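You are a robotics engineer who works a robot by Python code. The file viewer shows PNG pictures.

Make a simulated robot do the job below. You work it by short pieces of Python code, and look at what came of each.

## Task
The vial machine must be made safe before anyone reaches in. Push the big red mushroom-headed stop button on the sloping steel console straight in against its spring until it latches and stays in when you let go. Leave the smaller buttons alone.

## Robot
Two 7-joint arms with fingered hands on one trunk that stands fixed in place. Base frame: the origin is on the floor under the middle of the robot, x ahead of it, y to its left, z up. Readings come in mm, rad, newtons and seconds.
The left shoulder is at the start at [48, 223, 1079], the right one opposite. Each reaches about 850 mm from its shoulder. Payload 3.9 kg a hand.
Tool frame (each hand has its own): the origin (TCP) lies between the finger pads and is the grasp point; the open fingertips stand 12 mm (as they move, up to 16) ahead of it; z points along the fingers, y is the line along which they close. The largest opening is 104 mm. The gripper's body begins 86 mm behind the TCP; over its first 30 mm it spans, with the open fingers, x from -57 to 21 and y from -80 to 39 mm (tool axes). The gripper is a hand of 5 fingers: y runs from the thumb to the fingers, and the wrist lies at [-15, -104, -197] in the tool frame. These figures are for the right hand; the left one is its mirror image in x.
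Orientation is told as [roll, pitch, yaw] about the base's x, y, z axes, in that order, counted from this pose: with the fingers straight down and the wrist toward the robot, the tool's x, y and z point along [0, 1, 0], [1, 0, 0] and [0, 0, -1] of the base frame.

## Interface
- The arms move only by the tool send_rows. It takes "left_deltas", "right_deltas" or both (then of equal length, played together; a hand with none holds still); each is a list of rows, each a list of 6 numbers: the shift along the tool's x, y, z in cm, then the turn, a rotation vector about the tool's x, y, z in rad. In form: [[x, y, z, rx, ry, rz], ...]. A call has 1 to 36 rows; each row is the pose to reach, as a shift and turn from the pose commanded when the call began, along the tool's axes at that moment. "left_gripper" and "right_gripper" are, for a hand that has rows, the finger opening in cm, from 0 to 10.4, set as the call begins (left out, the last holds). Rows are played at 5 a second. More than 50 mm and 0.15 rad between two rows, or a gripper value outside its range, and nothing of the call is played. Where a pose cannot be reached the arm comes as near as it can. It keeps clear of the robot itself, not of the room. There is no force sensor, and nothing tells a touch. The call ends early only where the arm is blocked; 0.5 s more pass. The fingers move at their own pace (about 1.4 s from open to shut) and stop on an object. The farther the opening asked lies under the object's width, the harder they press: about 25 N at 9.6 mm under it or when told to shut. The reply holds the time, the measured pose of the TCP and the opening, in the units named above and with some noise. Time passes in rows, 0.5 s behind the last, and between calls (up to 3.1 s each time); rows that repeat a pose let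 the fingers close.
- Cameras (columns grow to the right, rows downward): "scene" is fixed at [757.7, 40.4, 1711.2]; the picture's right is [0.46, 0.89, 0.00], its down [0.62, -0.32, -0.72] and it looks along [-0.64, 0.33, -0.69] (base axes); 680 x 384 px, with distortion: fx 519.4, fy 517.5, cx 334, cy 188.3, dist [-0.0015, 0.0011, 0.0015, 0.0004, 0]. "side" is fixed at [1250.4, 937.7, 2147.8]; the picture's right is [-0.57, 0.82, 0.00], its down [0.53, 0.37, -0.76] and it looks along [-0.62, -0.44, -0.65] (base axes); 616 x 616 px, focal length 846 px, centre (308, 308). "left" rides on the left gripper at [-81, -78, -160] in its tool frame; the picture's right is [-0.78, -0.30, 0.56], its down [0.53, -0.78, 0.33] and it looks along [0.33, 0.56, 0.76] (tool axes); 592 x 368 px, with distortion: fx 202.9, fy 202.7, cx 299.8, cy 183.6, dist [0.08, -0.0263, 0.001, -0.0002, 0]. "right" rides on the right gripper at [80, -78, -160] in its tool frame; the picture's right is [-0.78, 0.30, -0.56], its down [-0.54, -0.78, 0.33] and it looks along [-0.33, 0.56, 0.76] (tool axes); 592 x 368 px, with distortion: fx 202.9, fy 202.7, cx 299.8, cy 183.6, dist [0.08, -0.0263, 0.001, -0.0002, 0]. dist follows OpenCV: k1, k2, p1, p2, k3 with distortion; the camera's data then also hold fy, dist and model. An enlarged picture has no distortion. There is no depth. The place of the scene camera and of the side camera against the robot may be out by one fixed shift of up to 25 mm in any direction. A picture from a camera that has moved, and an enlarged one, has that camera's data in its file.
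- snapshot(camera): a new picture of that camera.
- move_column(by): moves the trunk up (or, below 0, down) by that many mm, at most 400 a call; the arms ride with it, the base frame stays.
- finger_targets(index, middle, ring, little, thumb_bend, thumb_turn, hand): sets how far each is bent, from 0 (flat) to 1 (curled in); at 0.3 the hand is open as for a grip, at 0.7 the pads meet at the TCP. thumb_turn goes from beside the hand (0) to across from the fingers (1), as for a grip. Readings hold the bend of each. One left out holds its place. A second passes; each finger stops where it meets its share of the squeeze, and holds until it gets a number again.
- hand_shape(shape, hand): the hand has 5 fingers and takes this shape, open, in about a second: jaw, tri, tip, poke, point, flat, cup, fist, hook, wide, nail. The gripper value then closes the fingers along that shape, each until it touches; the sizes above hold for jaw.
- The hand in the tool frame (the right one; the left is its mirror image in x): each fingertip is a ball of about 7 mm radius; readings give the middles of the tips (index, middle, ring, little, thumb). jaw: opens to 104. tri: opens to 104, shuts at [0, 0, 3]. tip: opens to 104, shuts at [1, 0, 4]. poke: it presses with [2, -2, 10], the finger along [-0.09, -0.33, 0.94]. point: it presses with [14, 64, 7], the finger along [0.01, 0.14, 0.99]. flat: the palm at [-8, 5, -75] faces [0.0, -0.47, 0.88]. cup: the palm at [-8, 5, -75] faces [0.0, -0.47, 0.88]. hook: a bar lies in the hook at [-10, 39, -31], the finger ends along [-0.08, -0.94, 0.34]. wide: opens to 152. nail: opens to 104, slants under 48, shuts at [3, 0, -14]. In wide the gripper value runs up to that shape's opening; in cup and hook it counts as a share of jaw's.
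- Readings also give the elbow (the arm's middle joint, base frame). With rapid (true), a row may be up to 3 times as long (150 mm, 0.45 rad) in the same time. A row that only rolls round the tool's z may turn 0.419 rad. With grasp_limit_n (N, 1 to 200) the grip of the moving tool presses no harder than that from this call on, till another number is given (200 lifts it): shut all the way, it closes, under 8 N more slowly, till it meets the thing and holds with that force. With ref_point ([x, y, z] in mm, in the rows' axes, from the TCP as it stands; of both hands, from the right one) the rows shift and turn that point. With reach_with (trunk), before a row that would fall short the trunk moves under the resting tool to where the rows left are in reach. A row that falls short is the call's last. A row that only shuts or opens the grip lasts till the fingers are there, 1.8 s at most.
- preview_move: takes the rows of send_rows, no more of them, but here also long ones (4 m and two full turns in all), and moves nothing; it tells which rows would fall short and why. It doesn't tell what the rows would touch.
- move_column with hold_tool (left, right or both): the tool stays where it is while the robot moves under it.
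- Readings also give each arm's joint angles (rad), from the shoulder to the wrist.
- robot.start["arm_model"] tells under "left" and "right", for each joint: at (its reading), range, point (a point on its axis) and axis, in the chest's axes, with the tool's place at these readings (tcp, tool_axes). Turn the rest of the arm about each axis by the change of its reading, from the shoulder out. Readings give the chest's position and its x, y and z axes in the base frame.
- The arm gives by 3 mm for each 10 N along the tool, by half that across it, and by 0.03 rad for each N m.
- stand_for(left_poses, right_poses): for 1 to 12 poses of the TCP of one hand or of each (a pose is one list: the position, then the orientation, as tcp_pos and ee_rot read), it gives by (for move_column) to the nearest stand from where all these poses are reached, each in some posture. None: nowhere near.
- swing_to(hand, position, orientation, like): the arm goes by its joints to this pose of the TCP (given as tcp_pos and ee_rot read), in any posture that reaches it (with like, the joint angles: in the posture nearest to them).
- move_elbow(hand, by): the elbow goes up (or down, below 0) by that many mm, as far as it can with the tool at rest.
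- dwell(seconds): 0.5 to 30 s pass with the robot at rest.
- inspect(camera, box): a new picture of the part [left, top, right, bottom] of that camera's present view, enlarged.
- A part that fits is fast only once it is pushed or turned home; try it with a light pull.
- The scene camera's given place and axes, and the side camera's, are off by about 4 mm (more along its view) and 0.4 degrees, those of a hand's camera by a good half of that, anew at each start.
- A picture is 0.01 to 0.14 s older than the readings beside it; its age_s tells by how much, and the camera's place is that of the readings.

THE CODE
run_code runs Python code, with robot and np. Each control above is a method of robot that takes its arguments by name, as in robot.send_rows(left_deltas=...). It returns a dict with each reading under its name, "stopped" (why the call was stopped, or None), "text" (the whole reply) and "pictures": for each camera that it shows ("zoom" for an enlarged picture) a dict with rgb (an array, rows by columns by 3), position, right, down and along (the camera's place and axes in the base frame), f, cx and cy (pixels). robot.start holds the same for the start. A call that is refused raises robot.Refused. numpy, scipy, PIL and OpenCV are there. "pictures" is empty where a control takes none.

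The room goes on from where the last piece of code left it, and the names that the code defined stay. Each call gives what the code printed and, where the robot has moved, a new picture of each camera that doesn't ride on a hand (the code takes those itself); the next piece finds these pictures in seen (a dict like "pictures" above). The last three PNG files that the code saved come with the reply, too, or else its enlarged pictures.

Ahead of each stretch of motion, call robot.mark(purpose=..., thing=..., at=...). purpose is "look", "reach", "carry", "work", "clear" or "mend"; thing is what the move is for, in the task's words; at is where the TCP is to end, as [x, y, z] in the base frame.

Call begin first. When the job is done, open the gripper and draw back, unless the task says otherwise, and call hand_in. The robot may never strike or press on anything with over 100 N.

Request:
begin()

```text
The code runs in /workdir/runs/start0.
t: 0.0
left_tcp_pos: [371.8, 504.6, 1202.9]
left_ee_rot: [-0.004, 0.0, -0.001]
left_gripper_width: 103.6
left_shape: jaw
left_bend: [0.3, 0.3, 0.3, 0.3, 0.3, 0.97]
left_fingertips: [[-5.6, 57.9, 3.0], [10.5, 58.9, 3.7], [27.6, 60.1, 0.3], [42.9, 56.5, -18.8], [-0.2, -58.6, 2.1]]
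left_joint angles: [0.398, 1.965, 0.389, 1.499, 1.936, -1.581, 0.08]
left_elbow: [27.2, 523.8, 1209.4]
right_tcp_pos: [437.3, 23.1, 1239.0]
right_ee_rot: [0.0, 0.0, 0.002]
right_gripper_width: 103.7
right_shape: jaw
right_bend: [0.3, 0.3, 0.3, 0.3, 0.3, 0.97]
right_fingertips: [[5.7, 57.5, 3.0], [-11.5, 59.1, 3.6], [-28.6, 59.3, 0.3], [-42.5, 57.6, -19.5], [0.1, -58.5, 2.0]]
right_joint angles: [2.436, 0.176, -1.323, 1.386, -1.532, 1.843, -1.915]
right_elbow: [286.6, -259.4, 1302.1]
trunk travel left (down, up): [-200.0, 191.0]
chest position: [8.3, 2.0, 1083.2]
chest axes: [[0.9913, -0.0003, -0.1318], [0.0, 1.0, -0.0022], [0.1318, 0.0022, 0.9913]]
at 0 s; pictures: scene, side
```

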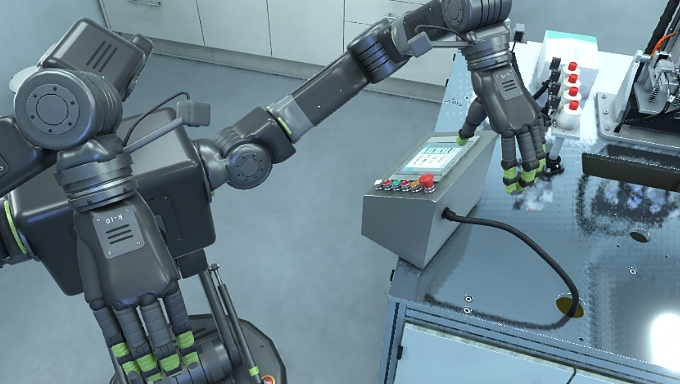

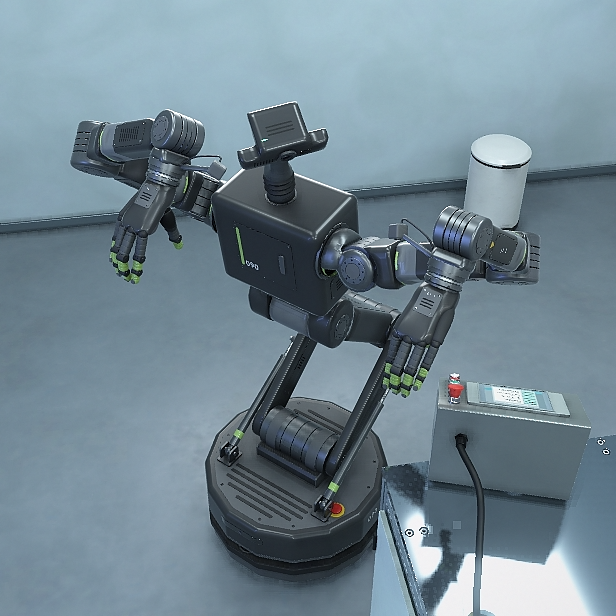

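```python
import cv2
from PIL import Image
print(robot.start.keys())
for k,p in robot.start['pictures'].items():
    print(k,{a:b for a,b in p.items() if a!='rgb'})
print(robot.start['arm_model'])
z1=robot.inspect(camera='scene',box=[350,120,510,280])
z2=robot.inspect(camera='side',box=[420,350,600,510])
l=robot.snapshot(camera='left')
for n,z in (('z1',z1),('z2',z2),('l',l)):
    for k,p in z['pictures'].items():
        print(k,p['rgb'].shape,{a:b for a,b in p.items() if a!='rgb'})
        Image.fromarray(p['rgb']).save(n+'.png')
```

```text
dict_keys(['stopped', 'text', 't', 'left_tcp_pos', 'left_ee_rot', 'left_gripper_width', 'left_shape', 'left_bend', 'left_fingertips', 'left_joint angles', 'left_elbow', 'right_tcp_pos', 'right_ee_rot', 'right_gripper_width', 'right_shape', 'right_bend', 'right_fingertips', 'right_joint angles', 'right_elbow', 'trunk travel left (down, up)', 'chest position', 'chest axes', 'pictures', 'arm_model'])
scene {'position': array([ 757.7,   40.4, 1711.2]), 'right': array([0.4638, 0.8859, 0.    ]), 'down': array([ 0.6153, -0.3221, -0.7195]), 'along': array([-0.6374,  0.3337, -0.6945]), 'f': 519.4, 'cx': 334.0, 'cy': 188.3, 'fy': 517.5, 'dist': array([-0.0015,  0.0011,  0.0015,  0.0004,  0.    ]), 'model': 'radial', 'age_s': 0.088}
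right {'position': array([ 358.2,  103.8, 1398.7]), 'right': array([ 0.2973, -0.7754,  0.5571]), 'down': array([-0.7758, -0.5362, -0.3325]), 'along': array([ 0.5566, -0.3333, -0.761 ]), 'f': 202.9, 'cx': 299.8, 'cy': 183.6, 'fy': 202.7, 'dist': array([ 0.08  , -0.0263,  0.001 , -0.0002,  0.    ]), 'model': 'radial', 'age_s': 0.037}
left {'position': array([ 294.1,  425.4, 1360.4]), 'right': array([-0.296 , -0.7777, -0.5546]), 'down': array([-0.7775,  0.5334, -0.3331]), 'along': array([ 0.5549,  0.3326, -0.7626]), 'f': 202.9, 'cx': 299.8, 'cy': 183.6, 'fy': 202.7, 'dist': array([ 0.08  , -0.0263,  0.001 , -0.0002,  0.    ]), 'model': 'radial', 'age_s': 0.035}
side {'position': array([1250.4,  937.7, 2147.8]), 'right': array([-0.5746,  0.8184,  0.    ]), 'down': array([ 0.5289,  0.3714, -0.7631]), 'along': array([-0.6245, -0.4385, -0.6462]), 'f': 846.2, 'cx': 308.0, 'cy': 308.0, 'age_s': 0.084}
{'left': {'at': [0.39863, 1.96489, 0.39008, 1.49959, 1.9347, -1.5804, 0.07994], 'range': [[-1.15192, 2.96706], [-0.40143, 2.56563], [-2.56563, 2.56563], [0.03491, 2.51327], [-2.86234, 2.86234], [-2.00713, 2.00713], [-3.00197, 3.00197]], 'point': [[39.3, 151.1, 0.9], [39.3, 220.6, 1.0], [24.6, 311.3, 36.0], [4.7, 519.9, 131.3], [68.7, 530.7, 205.7], [213.4, 514.0, 350.9], [252.0, 514.1, 311.7]], 'axis': [[0.0003, -1.0, -0.0022], [0.9214, -0.0006, 0.3886], [0.1495, -0.9225, -0.3558], [0.6821, 0.3567, -0.6384], [-0.7034, 0.0813, -0.7062], [-0.0559, -0.9967, -0.059], [-0.7018, -0.0029, 0.7123]], 'slides': [False, False, False, False, False, False, False], 'tcp': [342.9, 499.6, 169.1], 'tool_axes': [[-0.0011, 1.0, 0.003], [0.9913, 0.0007, 0.1318], [0.1318, 0.0031, -0.9913]]}, 'right': {'at': [2.43596, 0.17558, -1.32331, 1.38509, -1.53222, 1.84254, -1.91532], 'range': [[-1.15192, 2.96706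], [-0.40143, 2.56563], [-2.56563, 2.56563], [0.03491, 2.51327], [-2.86234, 2.86234], [-2.00713, 2.00713], [-3.00197, 3.00197]], 'point': [[39.4, -156.0, 0.2], [39.4, -225.5, 0.1], [102.2, -242.8, 73.7], [247.0, -264.1, 251.4], [263.9, -183.5, 306.0], [272.6, 2.6, 393.0], [311.2, 2.8, 353.9]], 'axis': [[0.0003, -1.0, -0.0022], [0.7615, 0.0017, -0.6482], [0.6383, -0.1762, 0.7494], [-0.766, -0.2427, 0.5953], [0.0422, 0.905, 0.4233], [-0.6706, 0.3398, -0.6594], [0.7021, 0.0038, -0.7121]], 'slides': [False, False, False, False, False, False, False], 'tcp': [402.2, 18.5, 211.4], 'tool_axes': [[-0.0011, 1.0, 0.0042], [0.9912, 0.0006, 0.1322], [0.1322, 0.0043, -0.9912]]}}
zoom (385, 680, 3) {'position': array([ 757.7,   40.4, 1711.2]), 'right': array([0.4638, 0.8859, 0.    ]), 'down': array([ 0.6153, -0.3221, -0.7195]), 'along': array([-0.6374,  0.3337, -0.6945]), 'f': 1244.4, 'cx': 109.8, 'cy': 164.4, 'age_s': 0.088}
zoom (616, 616, 3) {'position': array([1250.4,  937.7, 2147.8]), 'right': array([-0.5746,  0.8184,  0.    ]), 'down': array([ 0.5289,  0.3714, -0.7631]), 'along': array([-0.6245, -0.4385, -0.6462]), 'f': 2896.0, 'cx': -383.3, 'cy': -109.5, 'age_s': 0.084}
left (368, 592, 3) {'position': array([ 294.1,  425.4, 1360.4]), 'right': array([-0.296 , -0.7777, -0.5546]), 'down': array([-0.7775,  0.5334, -0.3331]), 'along': array([ 0.5549,  0.3326, -0.7626]), 'f': 202.9, 'cx': 299.8, 'cy': 183.6, 'fy': 202.7, 'dist': array([ 0.08  , -0.0263,  0.001 , -0.0002,  0.    ]), 'model': 'radial', 'age_s': 0.035}
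at 0 s; pictures: z1.png, z2.png, l.png
```

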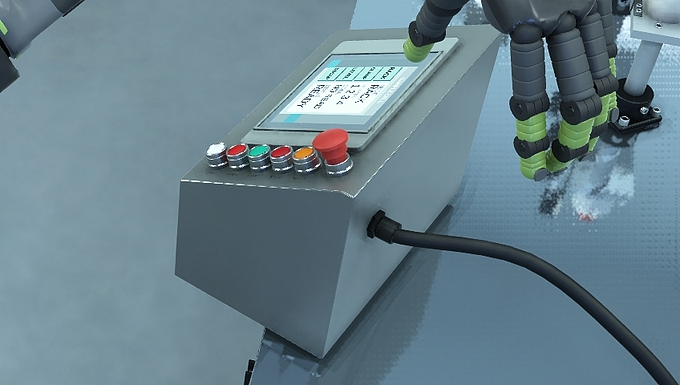

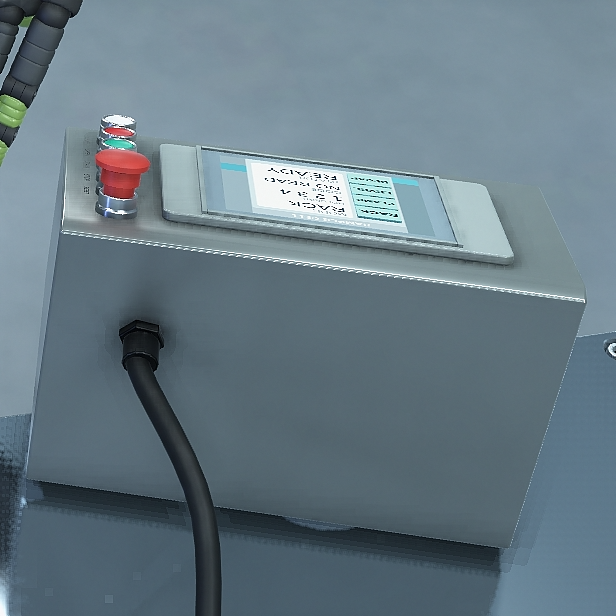

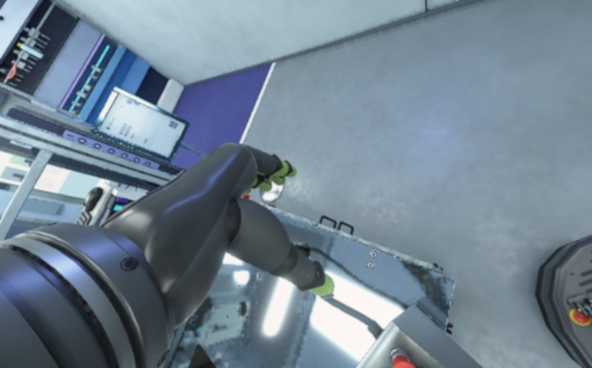

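```python
za=robot.inspect(camera='scene',box=[355,150,468,214])['pictures']['zoom']
zb=robot.inspect(camera='side',box=[425,355,525,455])['pictures']['zoom']
zc=robot.inspect(camera='scene',box=[350,125,520,275])['pictures']['zoom']
for n,p in (('za',za),('zb',zb)):
    print(p['rgb'].shape,{a:b for a,b in p.items() if a!='rgb'})
    im=cv2.resize(p['rgb'],None,fx=2,fy=2,interpolation=cv2.INTER_CUBIC)
    Image.fromarray(im).save(n+'.png')
```

```text
(385, 680, 3) {'position': array([ 757.7,   40.4, 1711.2]), 'right': array([0.4638, 0.8859, 0.    ]), 'down': array([ 0.6153, -0.3221, -0.7195]), 'along': array([-0.6374,  0.3337, -0.6945]), 'f': 3108.8, 'cx': -123.9, 'cy': 230.4, 'age_s': 0.088}
(616, 616, 3) {'position': array([1250.4,  937.7, 2147.8]), 'right': array([-0.5746,  0.8184,  0.    ]), 'down': array([ 0.5289,  0.3714, -0.7631]), 'along': array([-0.6245, -0.4385, -0.6462]), 'f': 5212.7, 'cx': -720.7, 'cy': -289.5, 'age_s': 0.084}
at 0 s; pictures: za.png, zb.png
```

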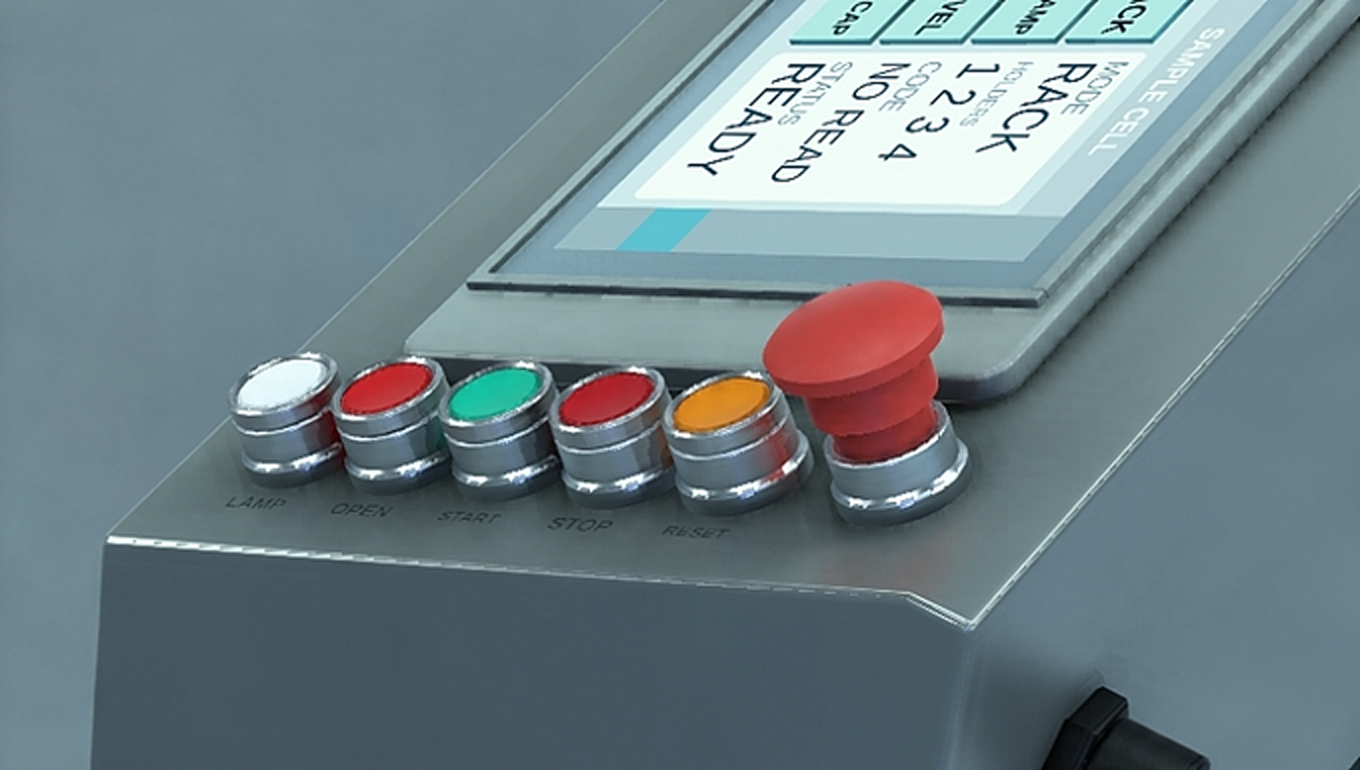

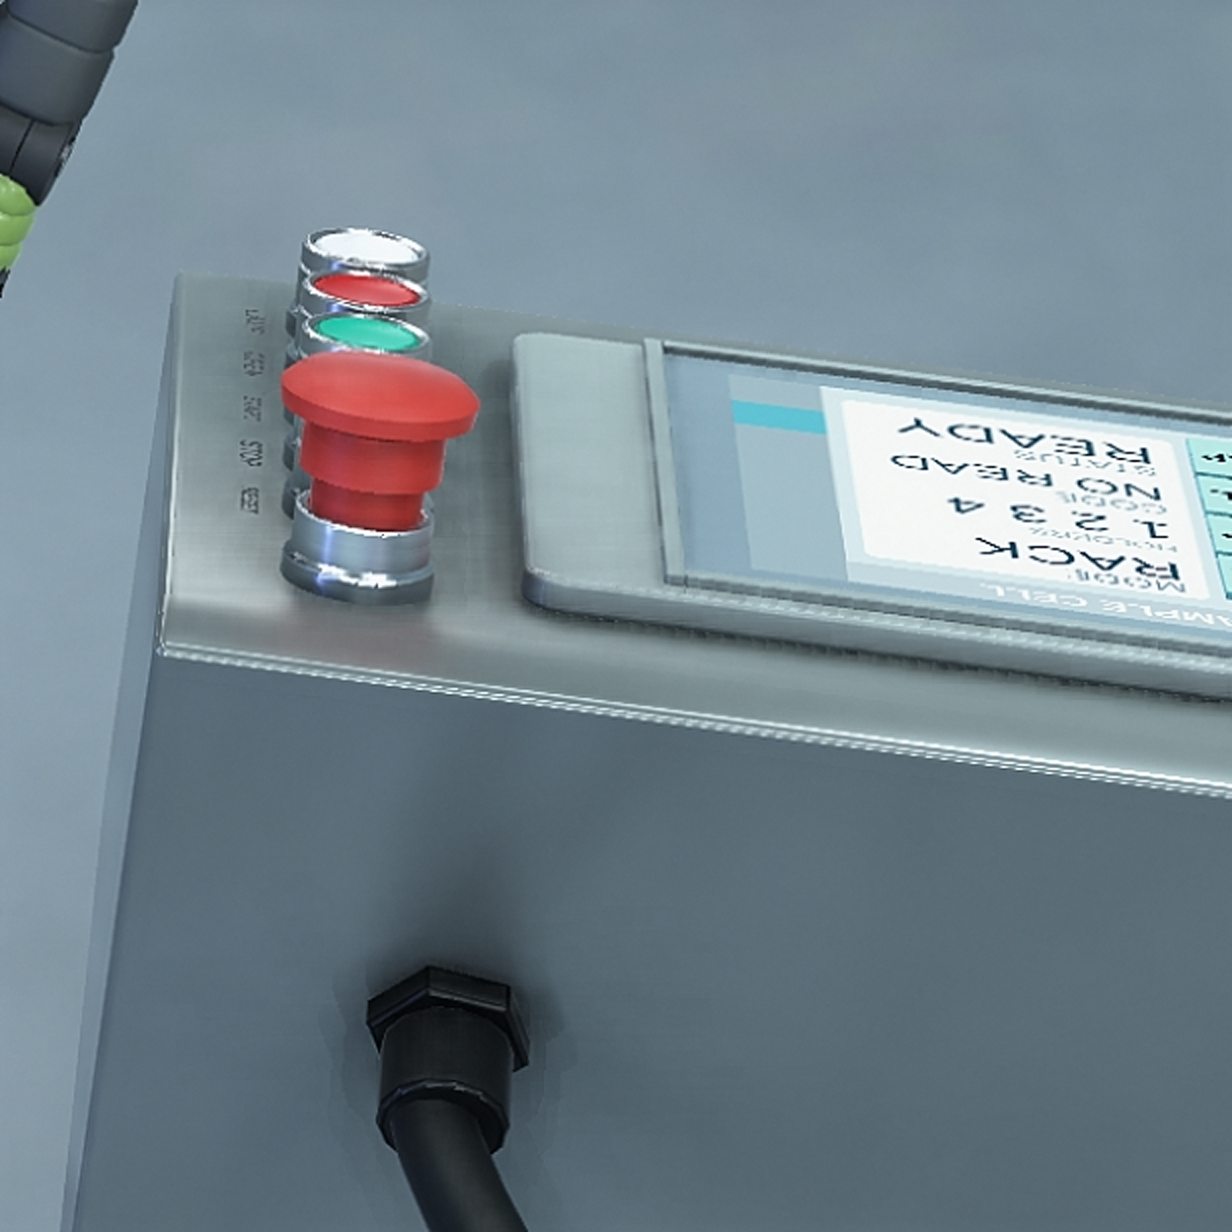

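```python
from scipy.spatial.transform import Rotation as Rot
def ray(p,uv,s=1):
    u,v=(np.array(uv,float)+0.5)/s-0.5
    if 'dist' in p:
        K=np.array([[p['f'],0,p['cx']],[0,p.get('fy',p['f']),p['cy']],[0,0,1]])
        x,y=cv2.undistortPoints(np.array([[[u,v]]]),K,np.array(p['dist'])).ravel()
    else: x,y=(u-p['cx'])/p['f'],(v-p['cy'])/p['f']
    d=p['along']+x*p['right']+y*p['down']
    return np.array(p['position'],float),d/np.linalg.norm(d)
def tri(*rs):
    A=np.zeros((3,3));b=np.zeros(3)
    for o,d in rs:
        M=np.eye(3)-np.outer(d,d);A+=M;b+=M@o
    x=np.linalg.solve(A,b)
    return x,[np.linalg.norm(np.cross(x-o,d)) for o,d in rs]
def proj(p,X,s=1):
    d=np.array(X)-p['position'];c=np.array([d@p['right'],d@p['down'],d@p['along']])
    if 'dist' in p:
        K=np.array([[p['f'],0,p['cx']],[0,p.get('fy',p['f']),p['cy']],[0,0,1]])
        uv=cv2.projectPoints(c.reshape(1,3),np.zeros(3),np.zeros(3),K,np.array(p['dist']))[0].ravel()
    else: uv=np.array([p['cx']+p['f']*c[0]/c[2],p['cy']+p['f']*c[1]/c[2]])
    return (uv+0.5)*s-0.5
pts={'cap':((853,332),(380,392)),'white':((284,385),(365,246)),'red':((387,388),(366,290)),'green':((497,394),(367,332)),
'c_lowfront':((107,538),(177,273)),'c_back':((972,627),(161,648)),'scr_low':((468,285),(645,339)),'scr_hi':((1043,298),(667,584)),
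'blue1':((617,249),(733,401)),'blue2':((710,211),(826,432))}
P={}
for k,(a,b) in pts.items():
    x,e=tri(ray(za,a,2),ray(zb,b,2));P[k]=x;print(k,x.round(1),np.round(e,1))
Z1=z1['pictures']['zoom'];Z2=z2['pictures']['zoom']
for k,(a,b) in {'farback':((500,30),(585,298)),'farlow':((335,31),(540,188)),'botback':((322,358),(27,481)),'scrfar_hi':((447,52),(463,246))}.items():
    x,e=tri(ray(Z1,a),ray(Z2,b));P[k]=x;print(k,x.round(1),np.round(e,1))
R0=np.array([[0,1,0],[1,0,0],[0,0,-1]],float).T
def Rof(rpy): return Rot.from_euler('xyz',rpy).as_matrix()@R0
s=robot.start
tips={h:np.array(s[h+'_tcp_pos'])+np.array(s[h+'_fingertips'])@Rof(s[h+'_ee_rot']).T for h in('left','right')}
print(tips)
ha=robot.inspect(camera='scene',box=[440,110,570,205])['pictures']['zoom']
hb=robot.inspect(camera='side',box=[360,320,460,420])['pictures']['zoom']
for n,p in(('ha',ha),('hb',hb)):
    im=cv2.resize(p['rgb'],None,fx=2,fy=2,interpolation=cv2.INTER_CUBIC)
    for t in tips['left']:
        uv=proj(p,t,2);r=7*2*p['f']/((t-p['position'])@p['along'])
        cv2.circle(im,tuple(int(round(x)) for x in uv),int(r),(255,0,0),1)
        print(n,uv.round(0),r)
    Image.fromarray(im).save(n+'.png')
```

```text
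cap [ 197.9  532.4 1035.8] [3.7 3.7]
white [102.8 489.1 964.2] [3.4 3.4]
red [121.4 497.9 974.8] [3.7 3.7]
green [140.9 506.6 986.2] [3.5 3.5]
c_lowfront [ 99.6 456.7 937.7] [4.1 4.1]
c_back [ 246.3  523.8 1016.9] [3.4 3.4]
scr_low [ 92.2 534.1 960.3] [3.4 3.4]
scr_hi [ 190.1  578.8 1016.5] [4.2 4.2]
blue1 [106.6 555.2 971.1] [3.8 3.8]
blue2 [109.9 571.9 976.3] [3.4 3.4]
farback [ 130.6  768.2 1014.6] [2.7 2.7]
farlow [-17.2 703.7 933.7] [3.7 3.7]
botback [244.9 525.1 807.7] [4.8 4.8]
scrfar_hi [ 136.1  702.7 1017.9] [2.4 2.4]
{'left': array([[ 429.6943591 ,  498.93014765, 1199.92242394],
       [ 430.71045566,  515.02621081, 1199.15802971],
       [ 431.92756852,  532.13846541, 1202.48960269],
       [ 428.3429466 ,  547.51833512, 1221.52825006],
       [ 313.1998209 ,  504.45020172, 1200.8008168 ]]), 'right': array([[ 494.78848501,   28.91498852, 1236.        ],
       [ 496.42288178,   11.71822292, 1235.4       ],
       [ 496.65708136,   -5.38134288, 1238.7       ],
       [ 494.98488474,  -19.28471508, 1258.5       ],
       [ 378.799917  ,   23.08299988, 1237.        ]])}
ha [785. 742.] 40.8581247887955
ha [860. 718.] 40.56094586777759
ha [945. 677.] 40.41433062722997
ha [1028.  556.] 40.7405314100425
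ha [384. 341.] 36.967126267580014
hb [250. 852.] 55.39323257458729
hb [355. 914.] 55.697571676236805
hb [470. 958.] 56.14392347338756
hb [603. 886.] 56.87943550086228
hb [742. 349.] 52.60751628040025
at 0 s; pictures: ha.png, hb.png
```

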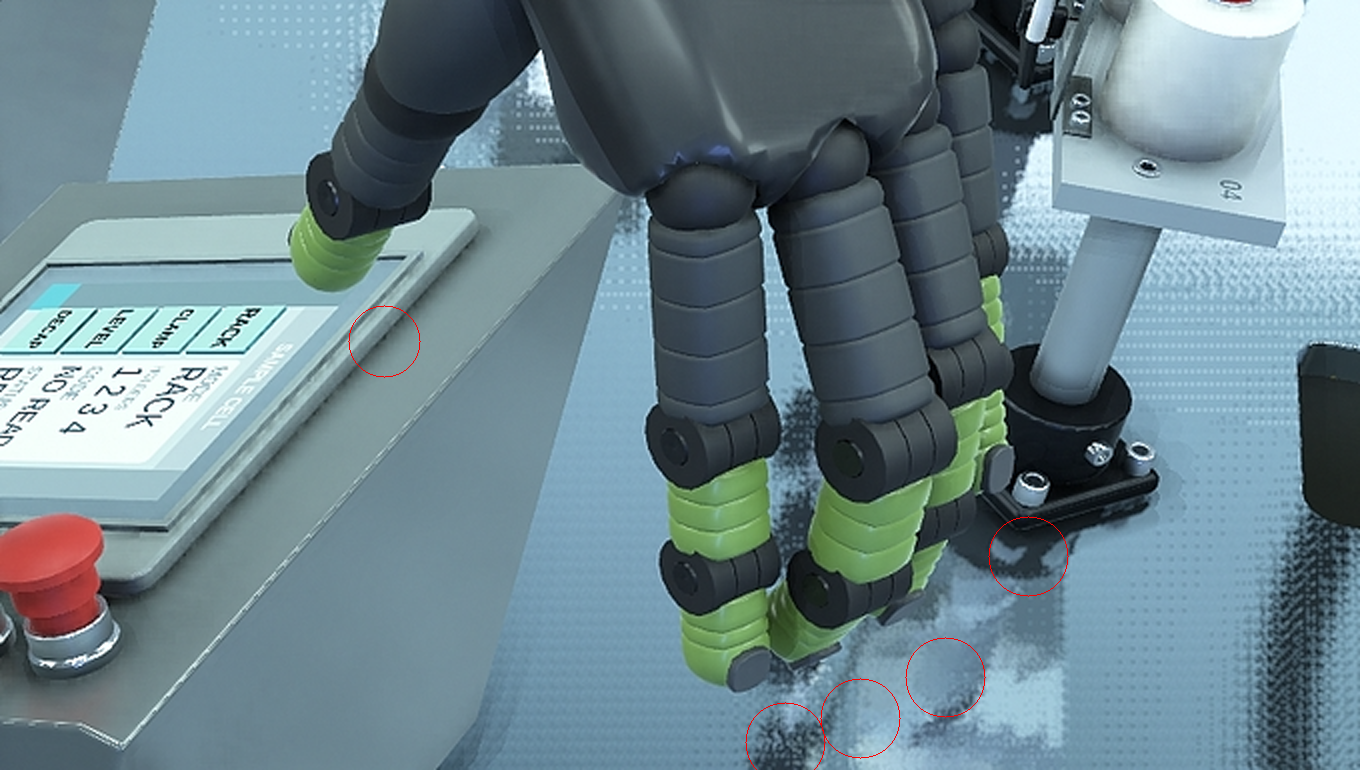

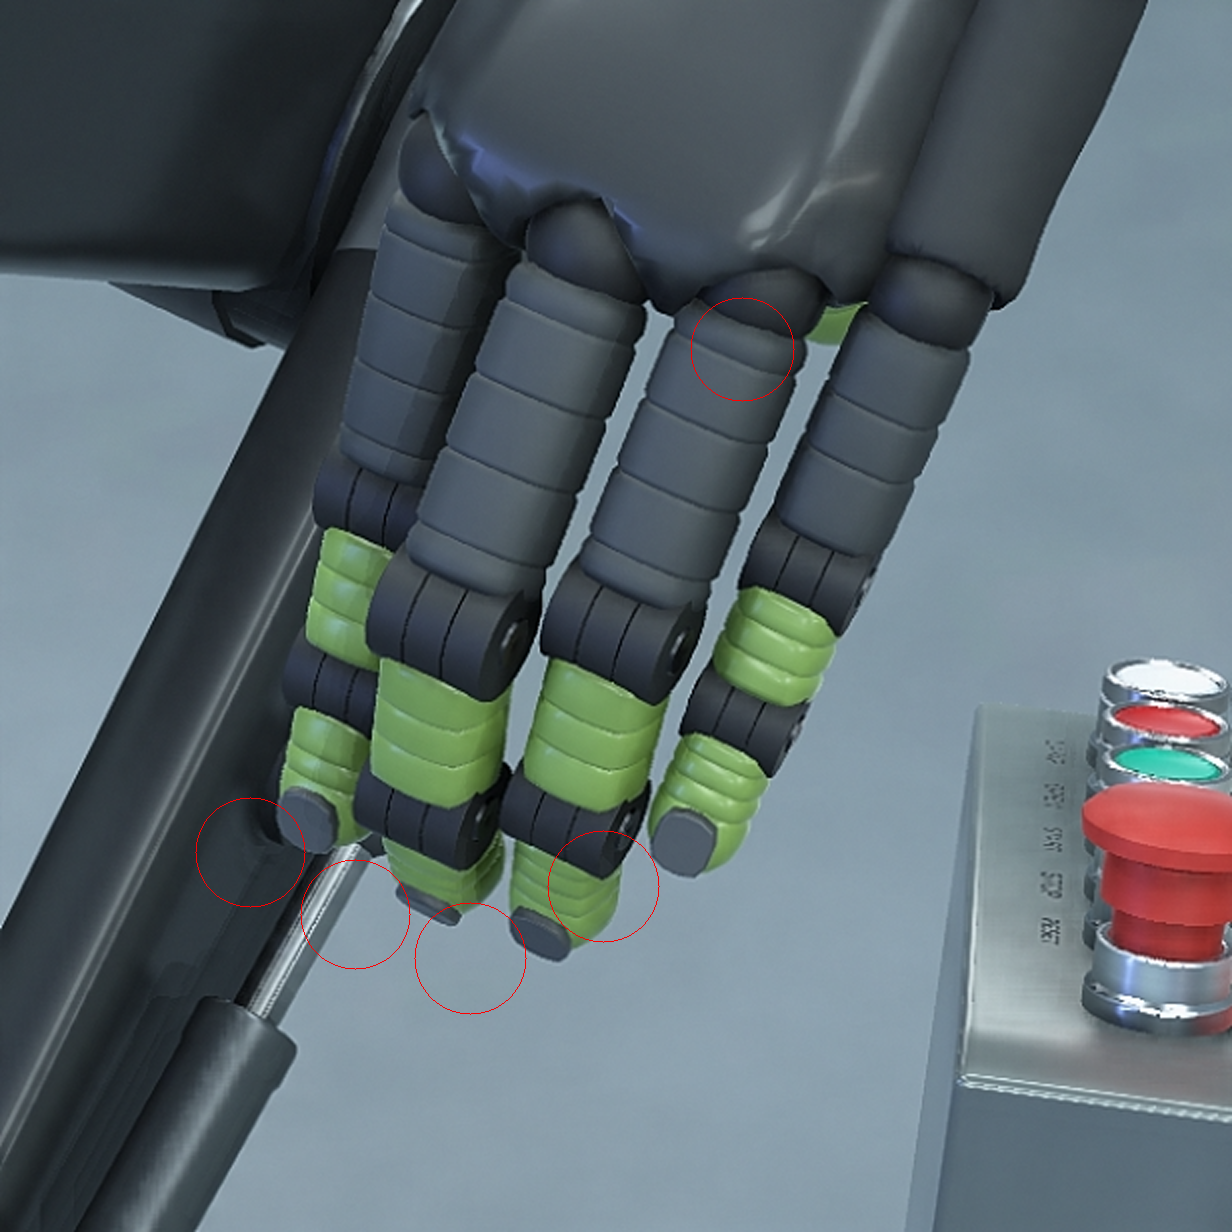

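```python
hc=robot.inspect(camera='side',box=[100,195,200,295])['pictures']['zoom']
hd=robot.inspect(camera='left',box=[340,280,496,368])['pictures']['zoom']
he=robot.inspect(camera='scene',box=[90,300,230,384])['pictures']['zoom']
for n,p in(('hc',hc),('hd',hd),('he',he)):
    im=cv2.resize(p['rgb'],None,fx=2,fy=2,interpolation=cv2.INTER_CUBIC)
    if n!='hd':
      for t in tips['right']:
        uv=proj(p,t,2);r=7*2*p['f']/((t-p['position'])@p['along'])
        cv2.circle(im,tuple(int(round(x)) for x in uv),int(r),(255,0,0),1)
        print(n,uv.round(0),r)
    Image.fromarray(im).save(n+'.png')
print({a:b for a,b in hd.items() if a!='rgb'})
```

```text
hc [ 352. 1097.] 49.99894563839242
hc [ 256. 1063.] 49.763429078548214
hc [ 164. 1002.] 49.586942802786936
hc [ 80. 850.] 49.77817428465453
hc [880. 675.] 47.57561843593292
he [1001.  745.] 67.31019346763816
he [843. 836.] 68.18899533778985
he [670. 900.] 69.34817792328393
he [475. 861.] 71.9490533266392
he [665. -68.] 58.81810264996128
{'position': array([ 294.1,  425.4, 1360.4]), 'right': array([-0.296 , -0.7777, -0.5546]), 'down': array([-0.7775,  0.5334, -0.3331]), 'along': array([ 0.5549,  0.3326, -0.7626]), 'f': 814.1, 'cx': -154.1, 'cy': -349.2, 'age_s': 0.035}
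at 0 s; pictures: hc.png, hd.png, he.png
```

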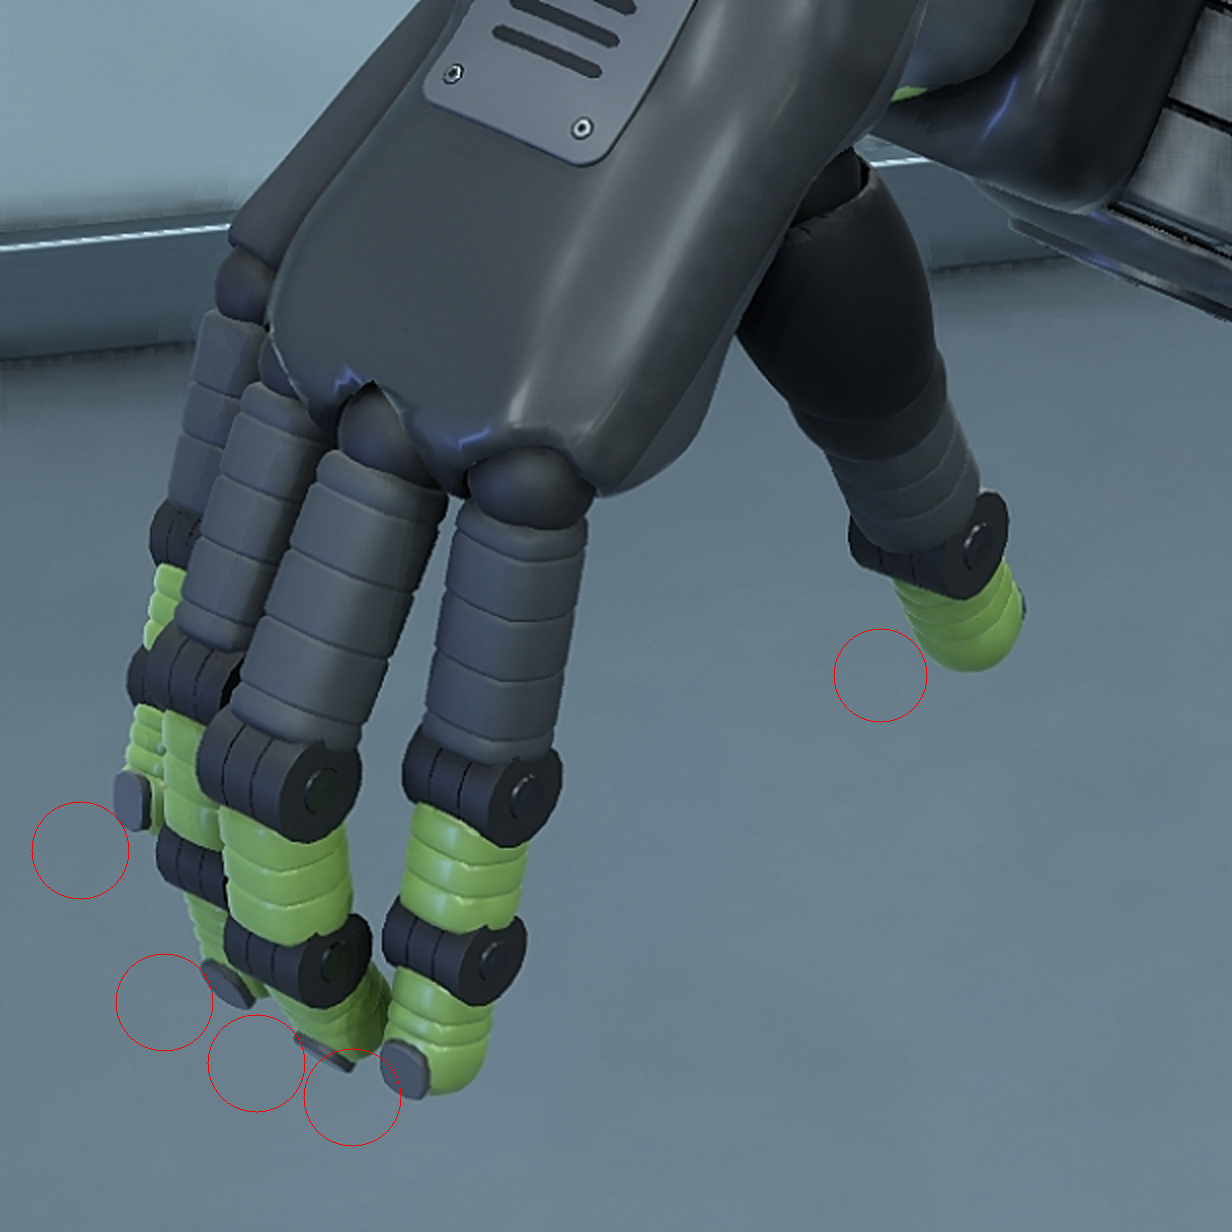

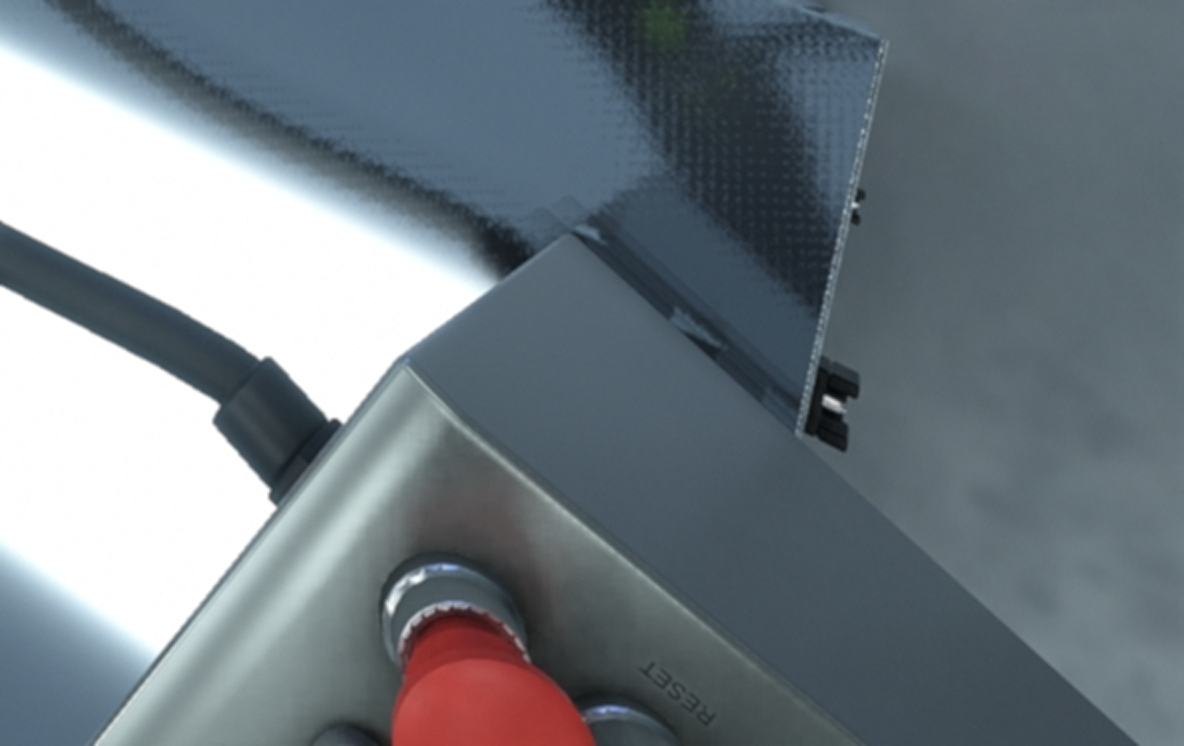

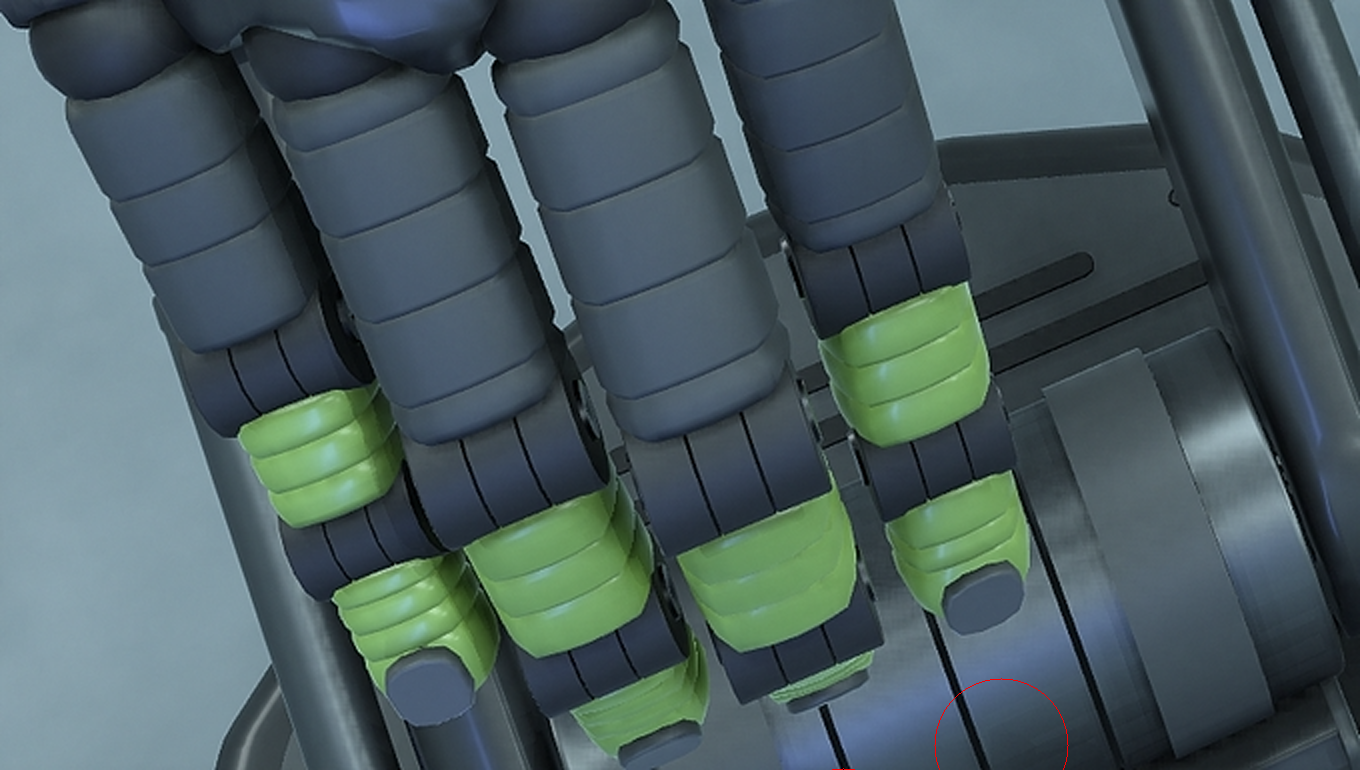

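```python
from scipy.optimize import least_squares
def corr(p,dx,dr):
    q=dict(p);R=Rot.from_rotvec(dr).as_matrix()
    q['position']=p['position']+dx
    for k in('right','down','along'): q[k]=R@p[k]
    return q
known=[('scene',ha,(725,647),tips['left'][0]),('scene',ha,(331,254),tips['left'][4]),
('side',hb,(328,802),tips['left'][0]),('side',hb,(698,824),tips['left'][3]),('side',hb,(563,905),tips['left'][2]),('side',hb,(832,293),tips['left'][4]),
('side',hc,(437,1046),tips['right'][0]),('side',hc,(974,624),tips['right'][4]),
('scene',he,(962,562),tips['right'][0]),('scene',he,(425,640),tips['right'][3])]
ties={k:[('scene',za,a,2),('side',zb,b,2)] for k,(a,b) in pts.items()}
for k,(a,b) in {'farback':((500,30),(585,298)),'farlow':((335,31),(540,188)),'botback':((322,358),(27,481)),'scrfar_hi':((447,52),(463,246))}.items():
    ties[k]=[('scene',Z1,a,1),('side',Z2,b,1)]
ties['c_back'].append(('left',hd,(405,360),2))
ties['botback'].append(('left',hd,(570,233),2))
ties['cap'].append(('left',hd,(495,745),2))
names=list(ties)
def cams(x):
    return {'scene':(x[0:3]+x[3:6],x[6:9]),'side':(x[0:3]+x[9:12],x[12:15]),'left':(x[15:18],x[18:21])}
def res(x):
    c=cams(x);r=[x[0:3]/15,x[3:6]/3,x[6:9]/0.005,x[9:12]/3,x[12:15]/0.005,x[15:18]/1.8,x[18:21]/0.004]
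    for cam,p,uv,X in known:
        o,d=ray(corr(p,*c[cam]),uv,2);r.append(np.cross(X-o,d)/1.0)
    for i,k in enumerate(names):
        X=x[21+3*i:24+3*i]
        for cam,p,uv,sc in ties[k]:
            o,d=ray(corr(p,*c[cam]),uv,sc);r.append(np.cross(X-o,d)/(2.0 if k=='cap' and cam=='left' else 0.8))
    return np.concatenate(r)
x0=np.concatenate([np.zeros(21)]+[P[k] for k in names])
sol=least_squares(res,x0,x_scale='jac');C=cams(sol.x)
print(C,sol.cost)
Q={k:sol.x[21+3*i:24+3*i] for i,k in enumerate(names)}
for k in Q: print(k,Q[k].round(1))
print(res(sol.x)[21:51].reshape(-1,3).round(1))
u=Q['farback']-Q['c_back'];u/=np.linalg.norm(u)
print('long',u,(Q['farlow']-Q['c_lowfront'])/np.linalg.norm(Q['farlow']-Q['c_lowfront']))
for a,b in(('scr_hi','scr_low'),('green','white')):
    v=Q[a]-Q[b];v/=np.linalg.norm(v);n=np.cross(v,u);n/=np.linalg.norm(n);print(v,n,np.degrees(np.arccos(n[2])))
```

```text
{'scene': (array([17.25429982, -4.78244987, -6.30118766]), array([ 0.00558021, -0.00392349, -0.0006207 ])), 'side': (array([11.17601185, -3.77308192, -6.76935039]), array([-0.00155788,  0.00099815,  0.00162696])), 'left': (array([-2.23794622, -0.19445916,  0.30162819]), array([0.00055274, 0.00364544, 0.00109006]))} 16.367876999106528
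cap [ 220.2  528.2 1037.8]
white [126.  485.3 966.8]
red [144.4 493.9 977.3]
green [163.6 502.6 988.5]
c_lowfront [123.2 453.1 940.7]
c_back [ 268.1  519.9 1019.1]
scr_low [115.6 529.9 963. ]
scr_hi [ 212.1  574.3 1018.5]
blue1 [129.7 550.9 973.7]
blue2 [133.  567.4 978.9]
farback [ 153.5  762.3 1017.4]
farlow [  7.6 698.1 937.3]
botback [268.3 521.1 813.6]
scrfar_hi [ 158.8  697.3 1020.3]
[[ 0.3 -0.1 -0.3]
 [ 0.3  0.7  0.4]
 [-0.5 -1.6  1.2]
 [-0.1  0.2 -0. ]
 [ 0.4 -0.6 -0.1]
 [-0.1  0.3 -0.1]
 [-0.2 -0.2  0.4]
 [ 0.3  0.8 -1.2]
 [ 0.4 -1.5 -0.2]
 [-0.4  1.2  0.1]]
long [-0.4273365   0.90406956 -0.00646098] [-0.42681079  0.90425354 -0.01257331]
[0.80526392 0.37029853 0.46306481] [-0.42106732 -0.19269636  0.88632411] 27.585090662769026
[0.8035569  0.37191433 0.46473222] [-0.42257498 -0.19341525  0.88544956] 27.693104398735237
at 0 s; pictures: none, as the robot has not moved
```

```python
n=np.array([-0.4218,-0.195,0.886]);n/=np.linalg.norm(n)
ul=np.array([-0.427,0.904,0.]);ul-=n*(ul@n);ul/=np.linalg.norm(ul);vs=np.cross(ul,n)
cap=Q['cap']
def circ(c,r): 
    a=np.linspace(0,2*np.pi,60);return c+r*(np.outer(np.cos(a),ul)+np.outer(np.sin(a),vs))
for nm,p,cam in(('za',za,'scene'),('zb',zb,'side'),('hd',hd,'left')):
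    q=corr(p,*C[cam]);im=cv2.resize(p['rgb'],None,fx=2,fy=2,interpolation=cv2.INTER_CUBIC)
    for h,r,col in((0,15,(255,255,0)),(-33,11.5,(0,255,255))):
        for X in circ(cap+h*n,r): cv2.circle(im,tuple(int(round(x)) for x in proj(q,X,2)),1,col,-1)
    for h in(4,0,-33): cv2.circle(im,tuple(int(round(x)) for x in proj(q,cap+h*n,2)),3,(0,0,255),-1)
    Image.fromarray(im).save(nm+'_o.png')
print('cap height over panel',(cap-Q['c_lowfront'])@n)
am=s['arm_model']['left']
cA=np.array(s['chest axes']).T;cP=np.array(s['chest position'])
def fk(q):
    R=np.eye(3);t=np.zeros(3);ps=[]
    for i in range(7):
        p=np.array(am['point'][i]);a=np.array(am['axis'][i]);a=a/np.linalg.norm(a)
        ps.append(cP+cA@(R@p+t))
        Ri=Rot.from_rotvec(a*(q[i]-am['at'][i])).as_matrix()
        t=R@(p-Ri@p)+t;R=R@Ri
    return cP+cA@(R@np.array(am['tcp'])+t),cA@R@np.array(am['tool_axes']).T,ps
q0=np.array(am['at']);print(fk(q0)[:2])
lo,hi=np.array(am['range']).T
fd=np.array([0.09,-0.33,0.94]);fd/=np.linalg.norm(fd);tipT=np.array([-2,-2,10.])
Rs=Rof(s['left_ee_rot'])
def minrot(a,b):
    v=np.cross(a,b);return Rot.from_rotvec(v/np.linalg.norm(v)*np.arctan2(np.linalg.norm(v),a@b)).as_matrix()
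def ik(p,R,qi):
    def r(q):
        pp,RR,_=fk(q);return np.concatenate([(pp-p),200*Rot.from_matrix(RR@R.T).as_rotvec(),1.0*(q-qi)])
    so=least_squares(r,np.clip(qi,lo+.02,hi-.02),bounds=(lo+.01,hi-.01));return so.x,np.linalg.norm(so.fun[:6])
for lean in(1.0,0.5):
  f=np.array([0,0,1.])*(1-lean)+lean*fd;f/=np.linalg.norm(f)
  for spin in(0,-20,-40,-60,-80,-100):
    R=Rot.from_rotvec(n*np.radians(spin)).as_matrix()@minrot(Rs@f,-n)@Rs
    p=cap-R@tipT
    q,e=ik(p,R,q0);ps=fk(q)[2]
    print(lean,spin,'turn',np.degrees(Rot.from_matrix(R@Rs.T).magnitude()).round(),q.round(2),round(e,1),'elb',ps[3].round(),'wr',ps[5].round())
```

```text
cap height over panel 30.405747741159868
(array([ 370.50415,  501.86915, 1204.53549]), array([[-6.95030000e-04,  1.00004693e+00,  1.16171828e-17],
       [ 1.00000693e+00,  6.92570000e-04,  8.79600000e-04],
       [ 9.18880000e-04, -1.54000000e-06, -1.00005375e+00]]))
1.0 0 turn 45.0 [ 2.65  2.56 -1.36  2.17  1.89 -1.33 -0.54] 0.1 elb [-109.  420.  868.] wr [   4.  547. 1119.]
1.0 -20 turn 49.0 [ 2.05  2.49 -1.36  1.98  2.44 -1.15 -1.13] 0.0 elb [-189.  436.  997.] wr [  24.  598. 1140.]
1.0 -40 turn 59.0 [-0.08  0.92  1.59  1.8   2.02 -2.   -0.88] 0.0 elb [ 10. 496. 901.] wr [  60.  636. 1165.]
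1.0 -60 turn 74.0 [ 1.64  2.21 -1.2   1.66  2.65 -1.59 -1.67] 0.0 elb [-131.  497. 1096.] wr [ 107.  658. 1192.]
1.0 -80 turn 90.0 [ 1.42  2.09 -1.03  1.58  2.63 -1.79 -1.87] 0.0 elb [ -92.  515. 1130.] wr [ 159.  661. 1218.]
1.0 -100 turn 107.0 [ 1.23  1.99 -0.83  1.55  2.52 -1.98 -2.02] 0.0 elb [ -53.  528. 1146.] wr [ 211.  643. 1239.]
0.5 0 turn 36.0 [ 2.23  2.56 -1.28  2.23  1.93 -1.09 -0.47] 0.0 elb [-182.  420.  951.] wr [  18.  527. 1152.]
0.5 -20 turn 41.0 [ 0.06  0.85  1.64  2.06  1.73 -2.   -0.57] 0.0 elb [ 32. 482. 878.] wr [  33.  570. 1168.]
0.5 -40 turn 53.0 [ 1.81  2.38 -1.22  1.91  2.45 -1.29 -1.31] 0.0 elb [-176.  463. 1061.] wr [  61.  603. 1189.]
0.5 -60 turn 69.0 [ 1.66  2.26 -1.14  1.8   2.52 -1.49 -1.57] 0.0 elb [-147.  487. 1096.] wr [  98.  623. 1211.]
0.5 -80 turn 86.0 [ 1.48  2.16 -1.01  1.72  2.51 -1.68 -1.8 ] 0.0 elb [-114.  504. 1125.] wr [ 141.  627. 1232.]
0.5 -100 turn 105.0 [ 1.33  2.07 -0.86  1.69  2.44 -1.85 -1.99] 0.0 elb [ -82.  517. 1144.] wr [ 184.  615. 1250.]
at 0 s; pictures: za_o.png, zb_o.png, hd_o.png
```

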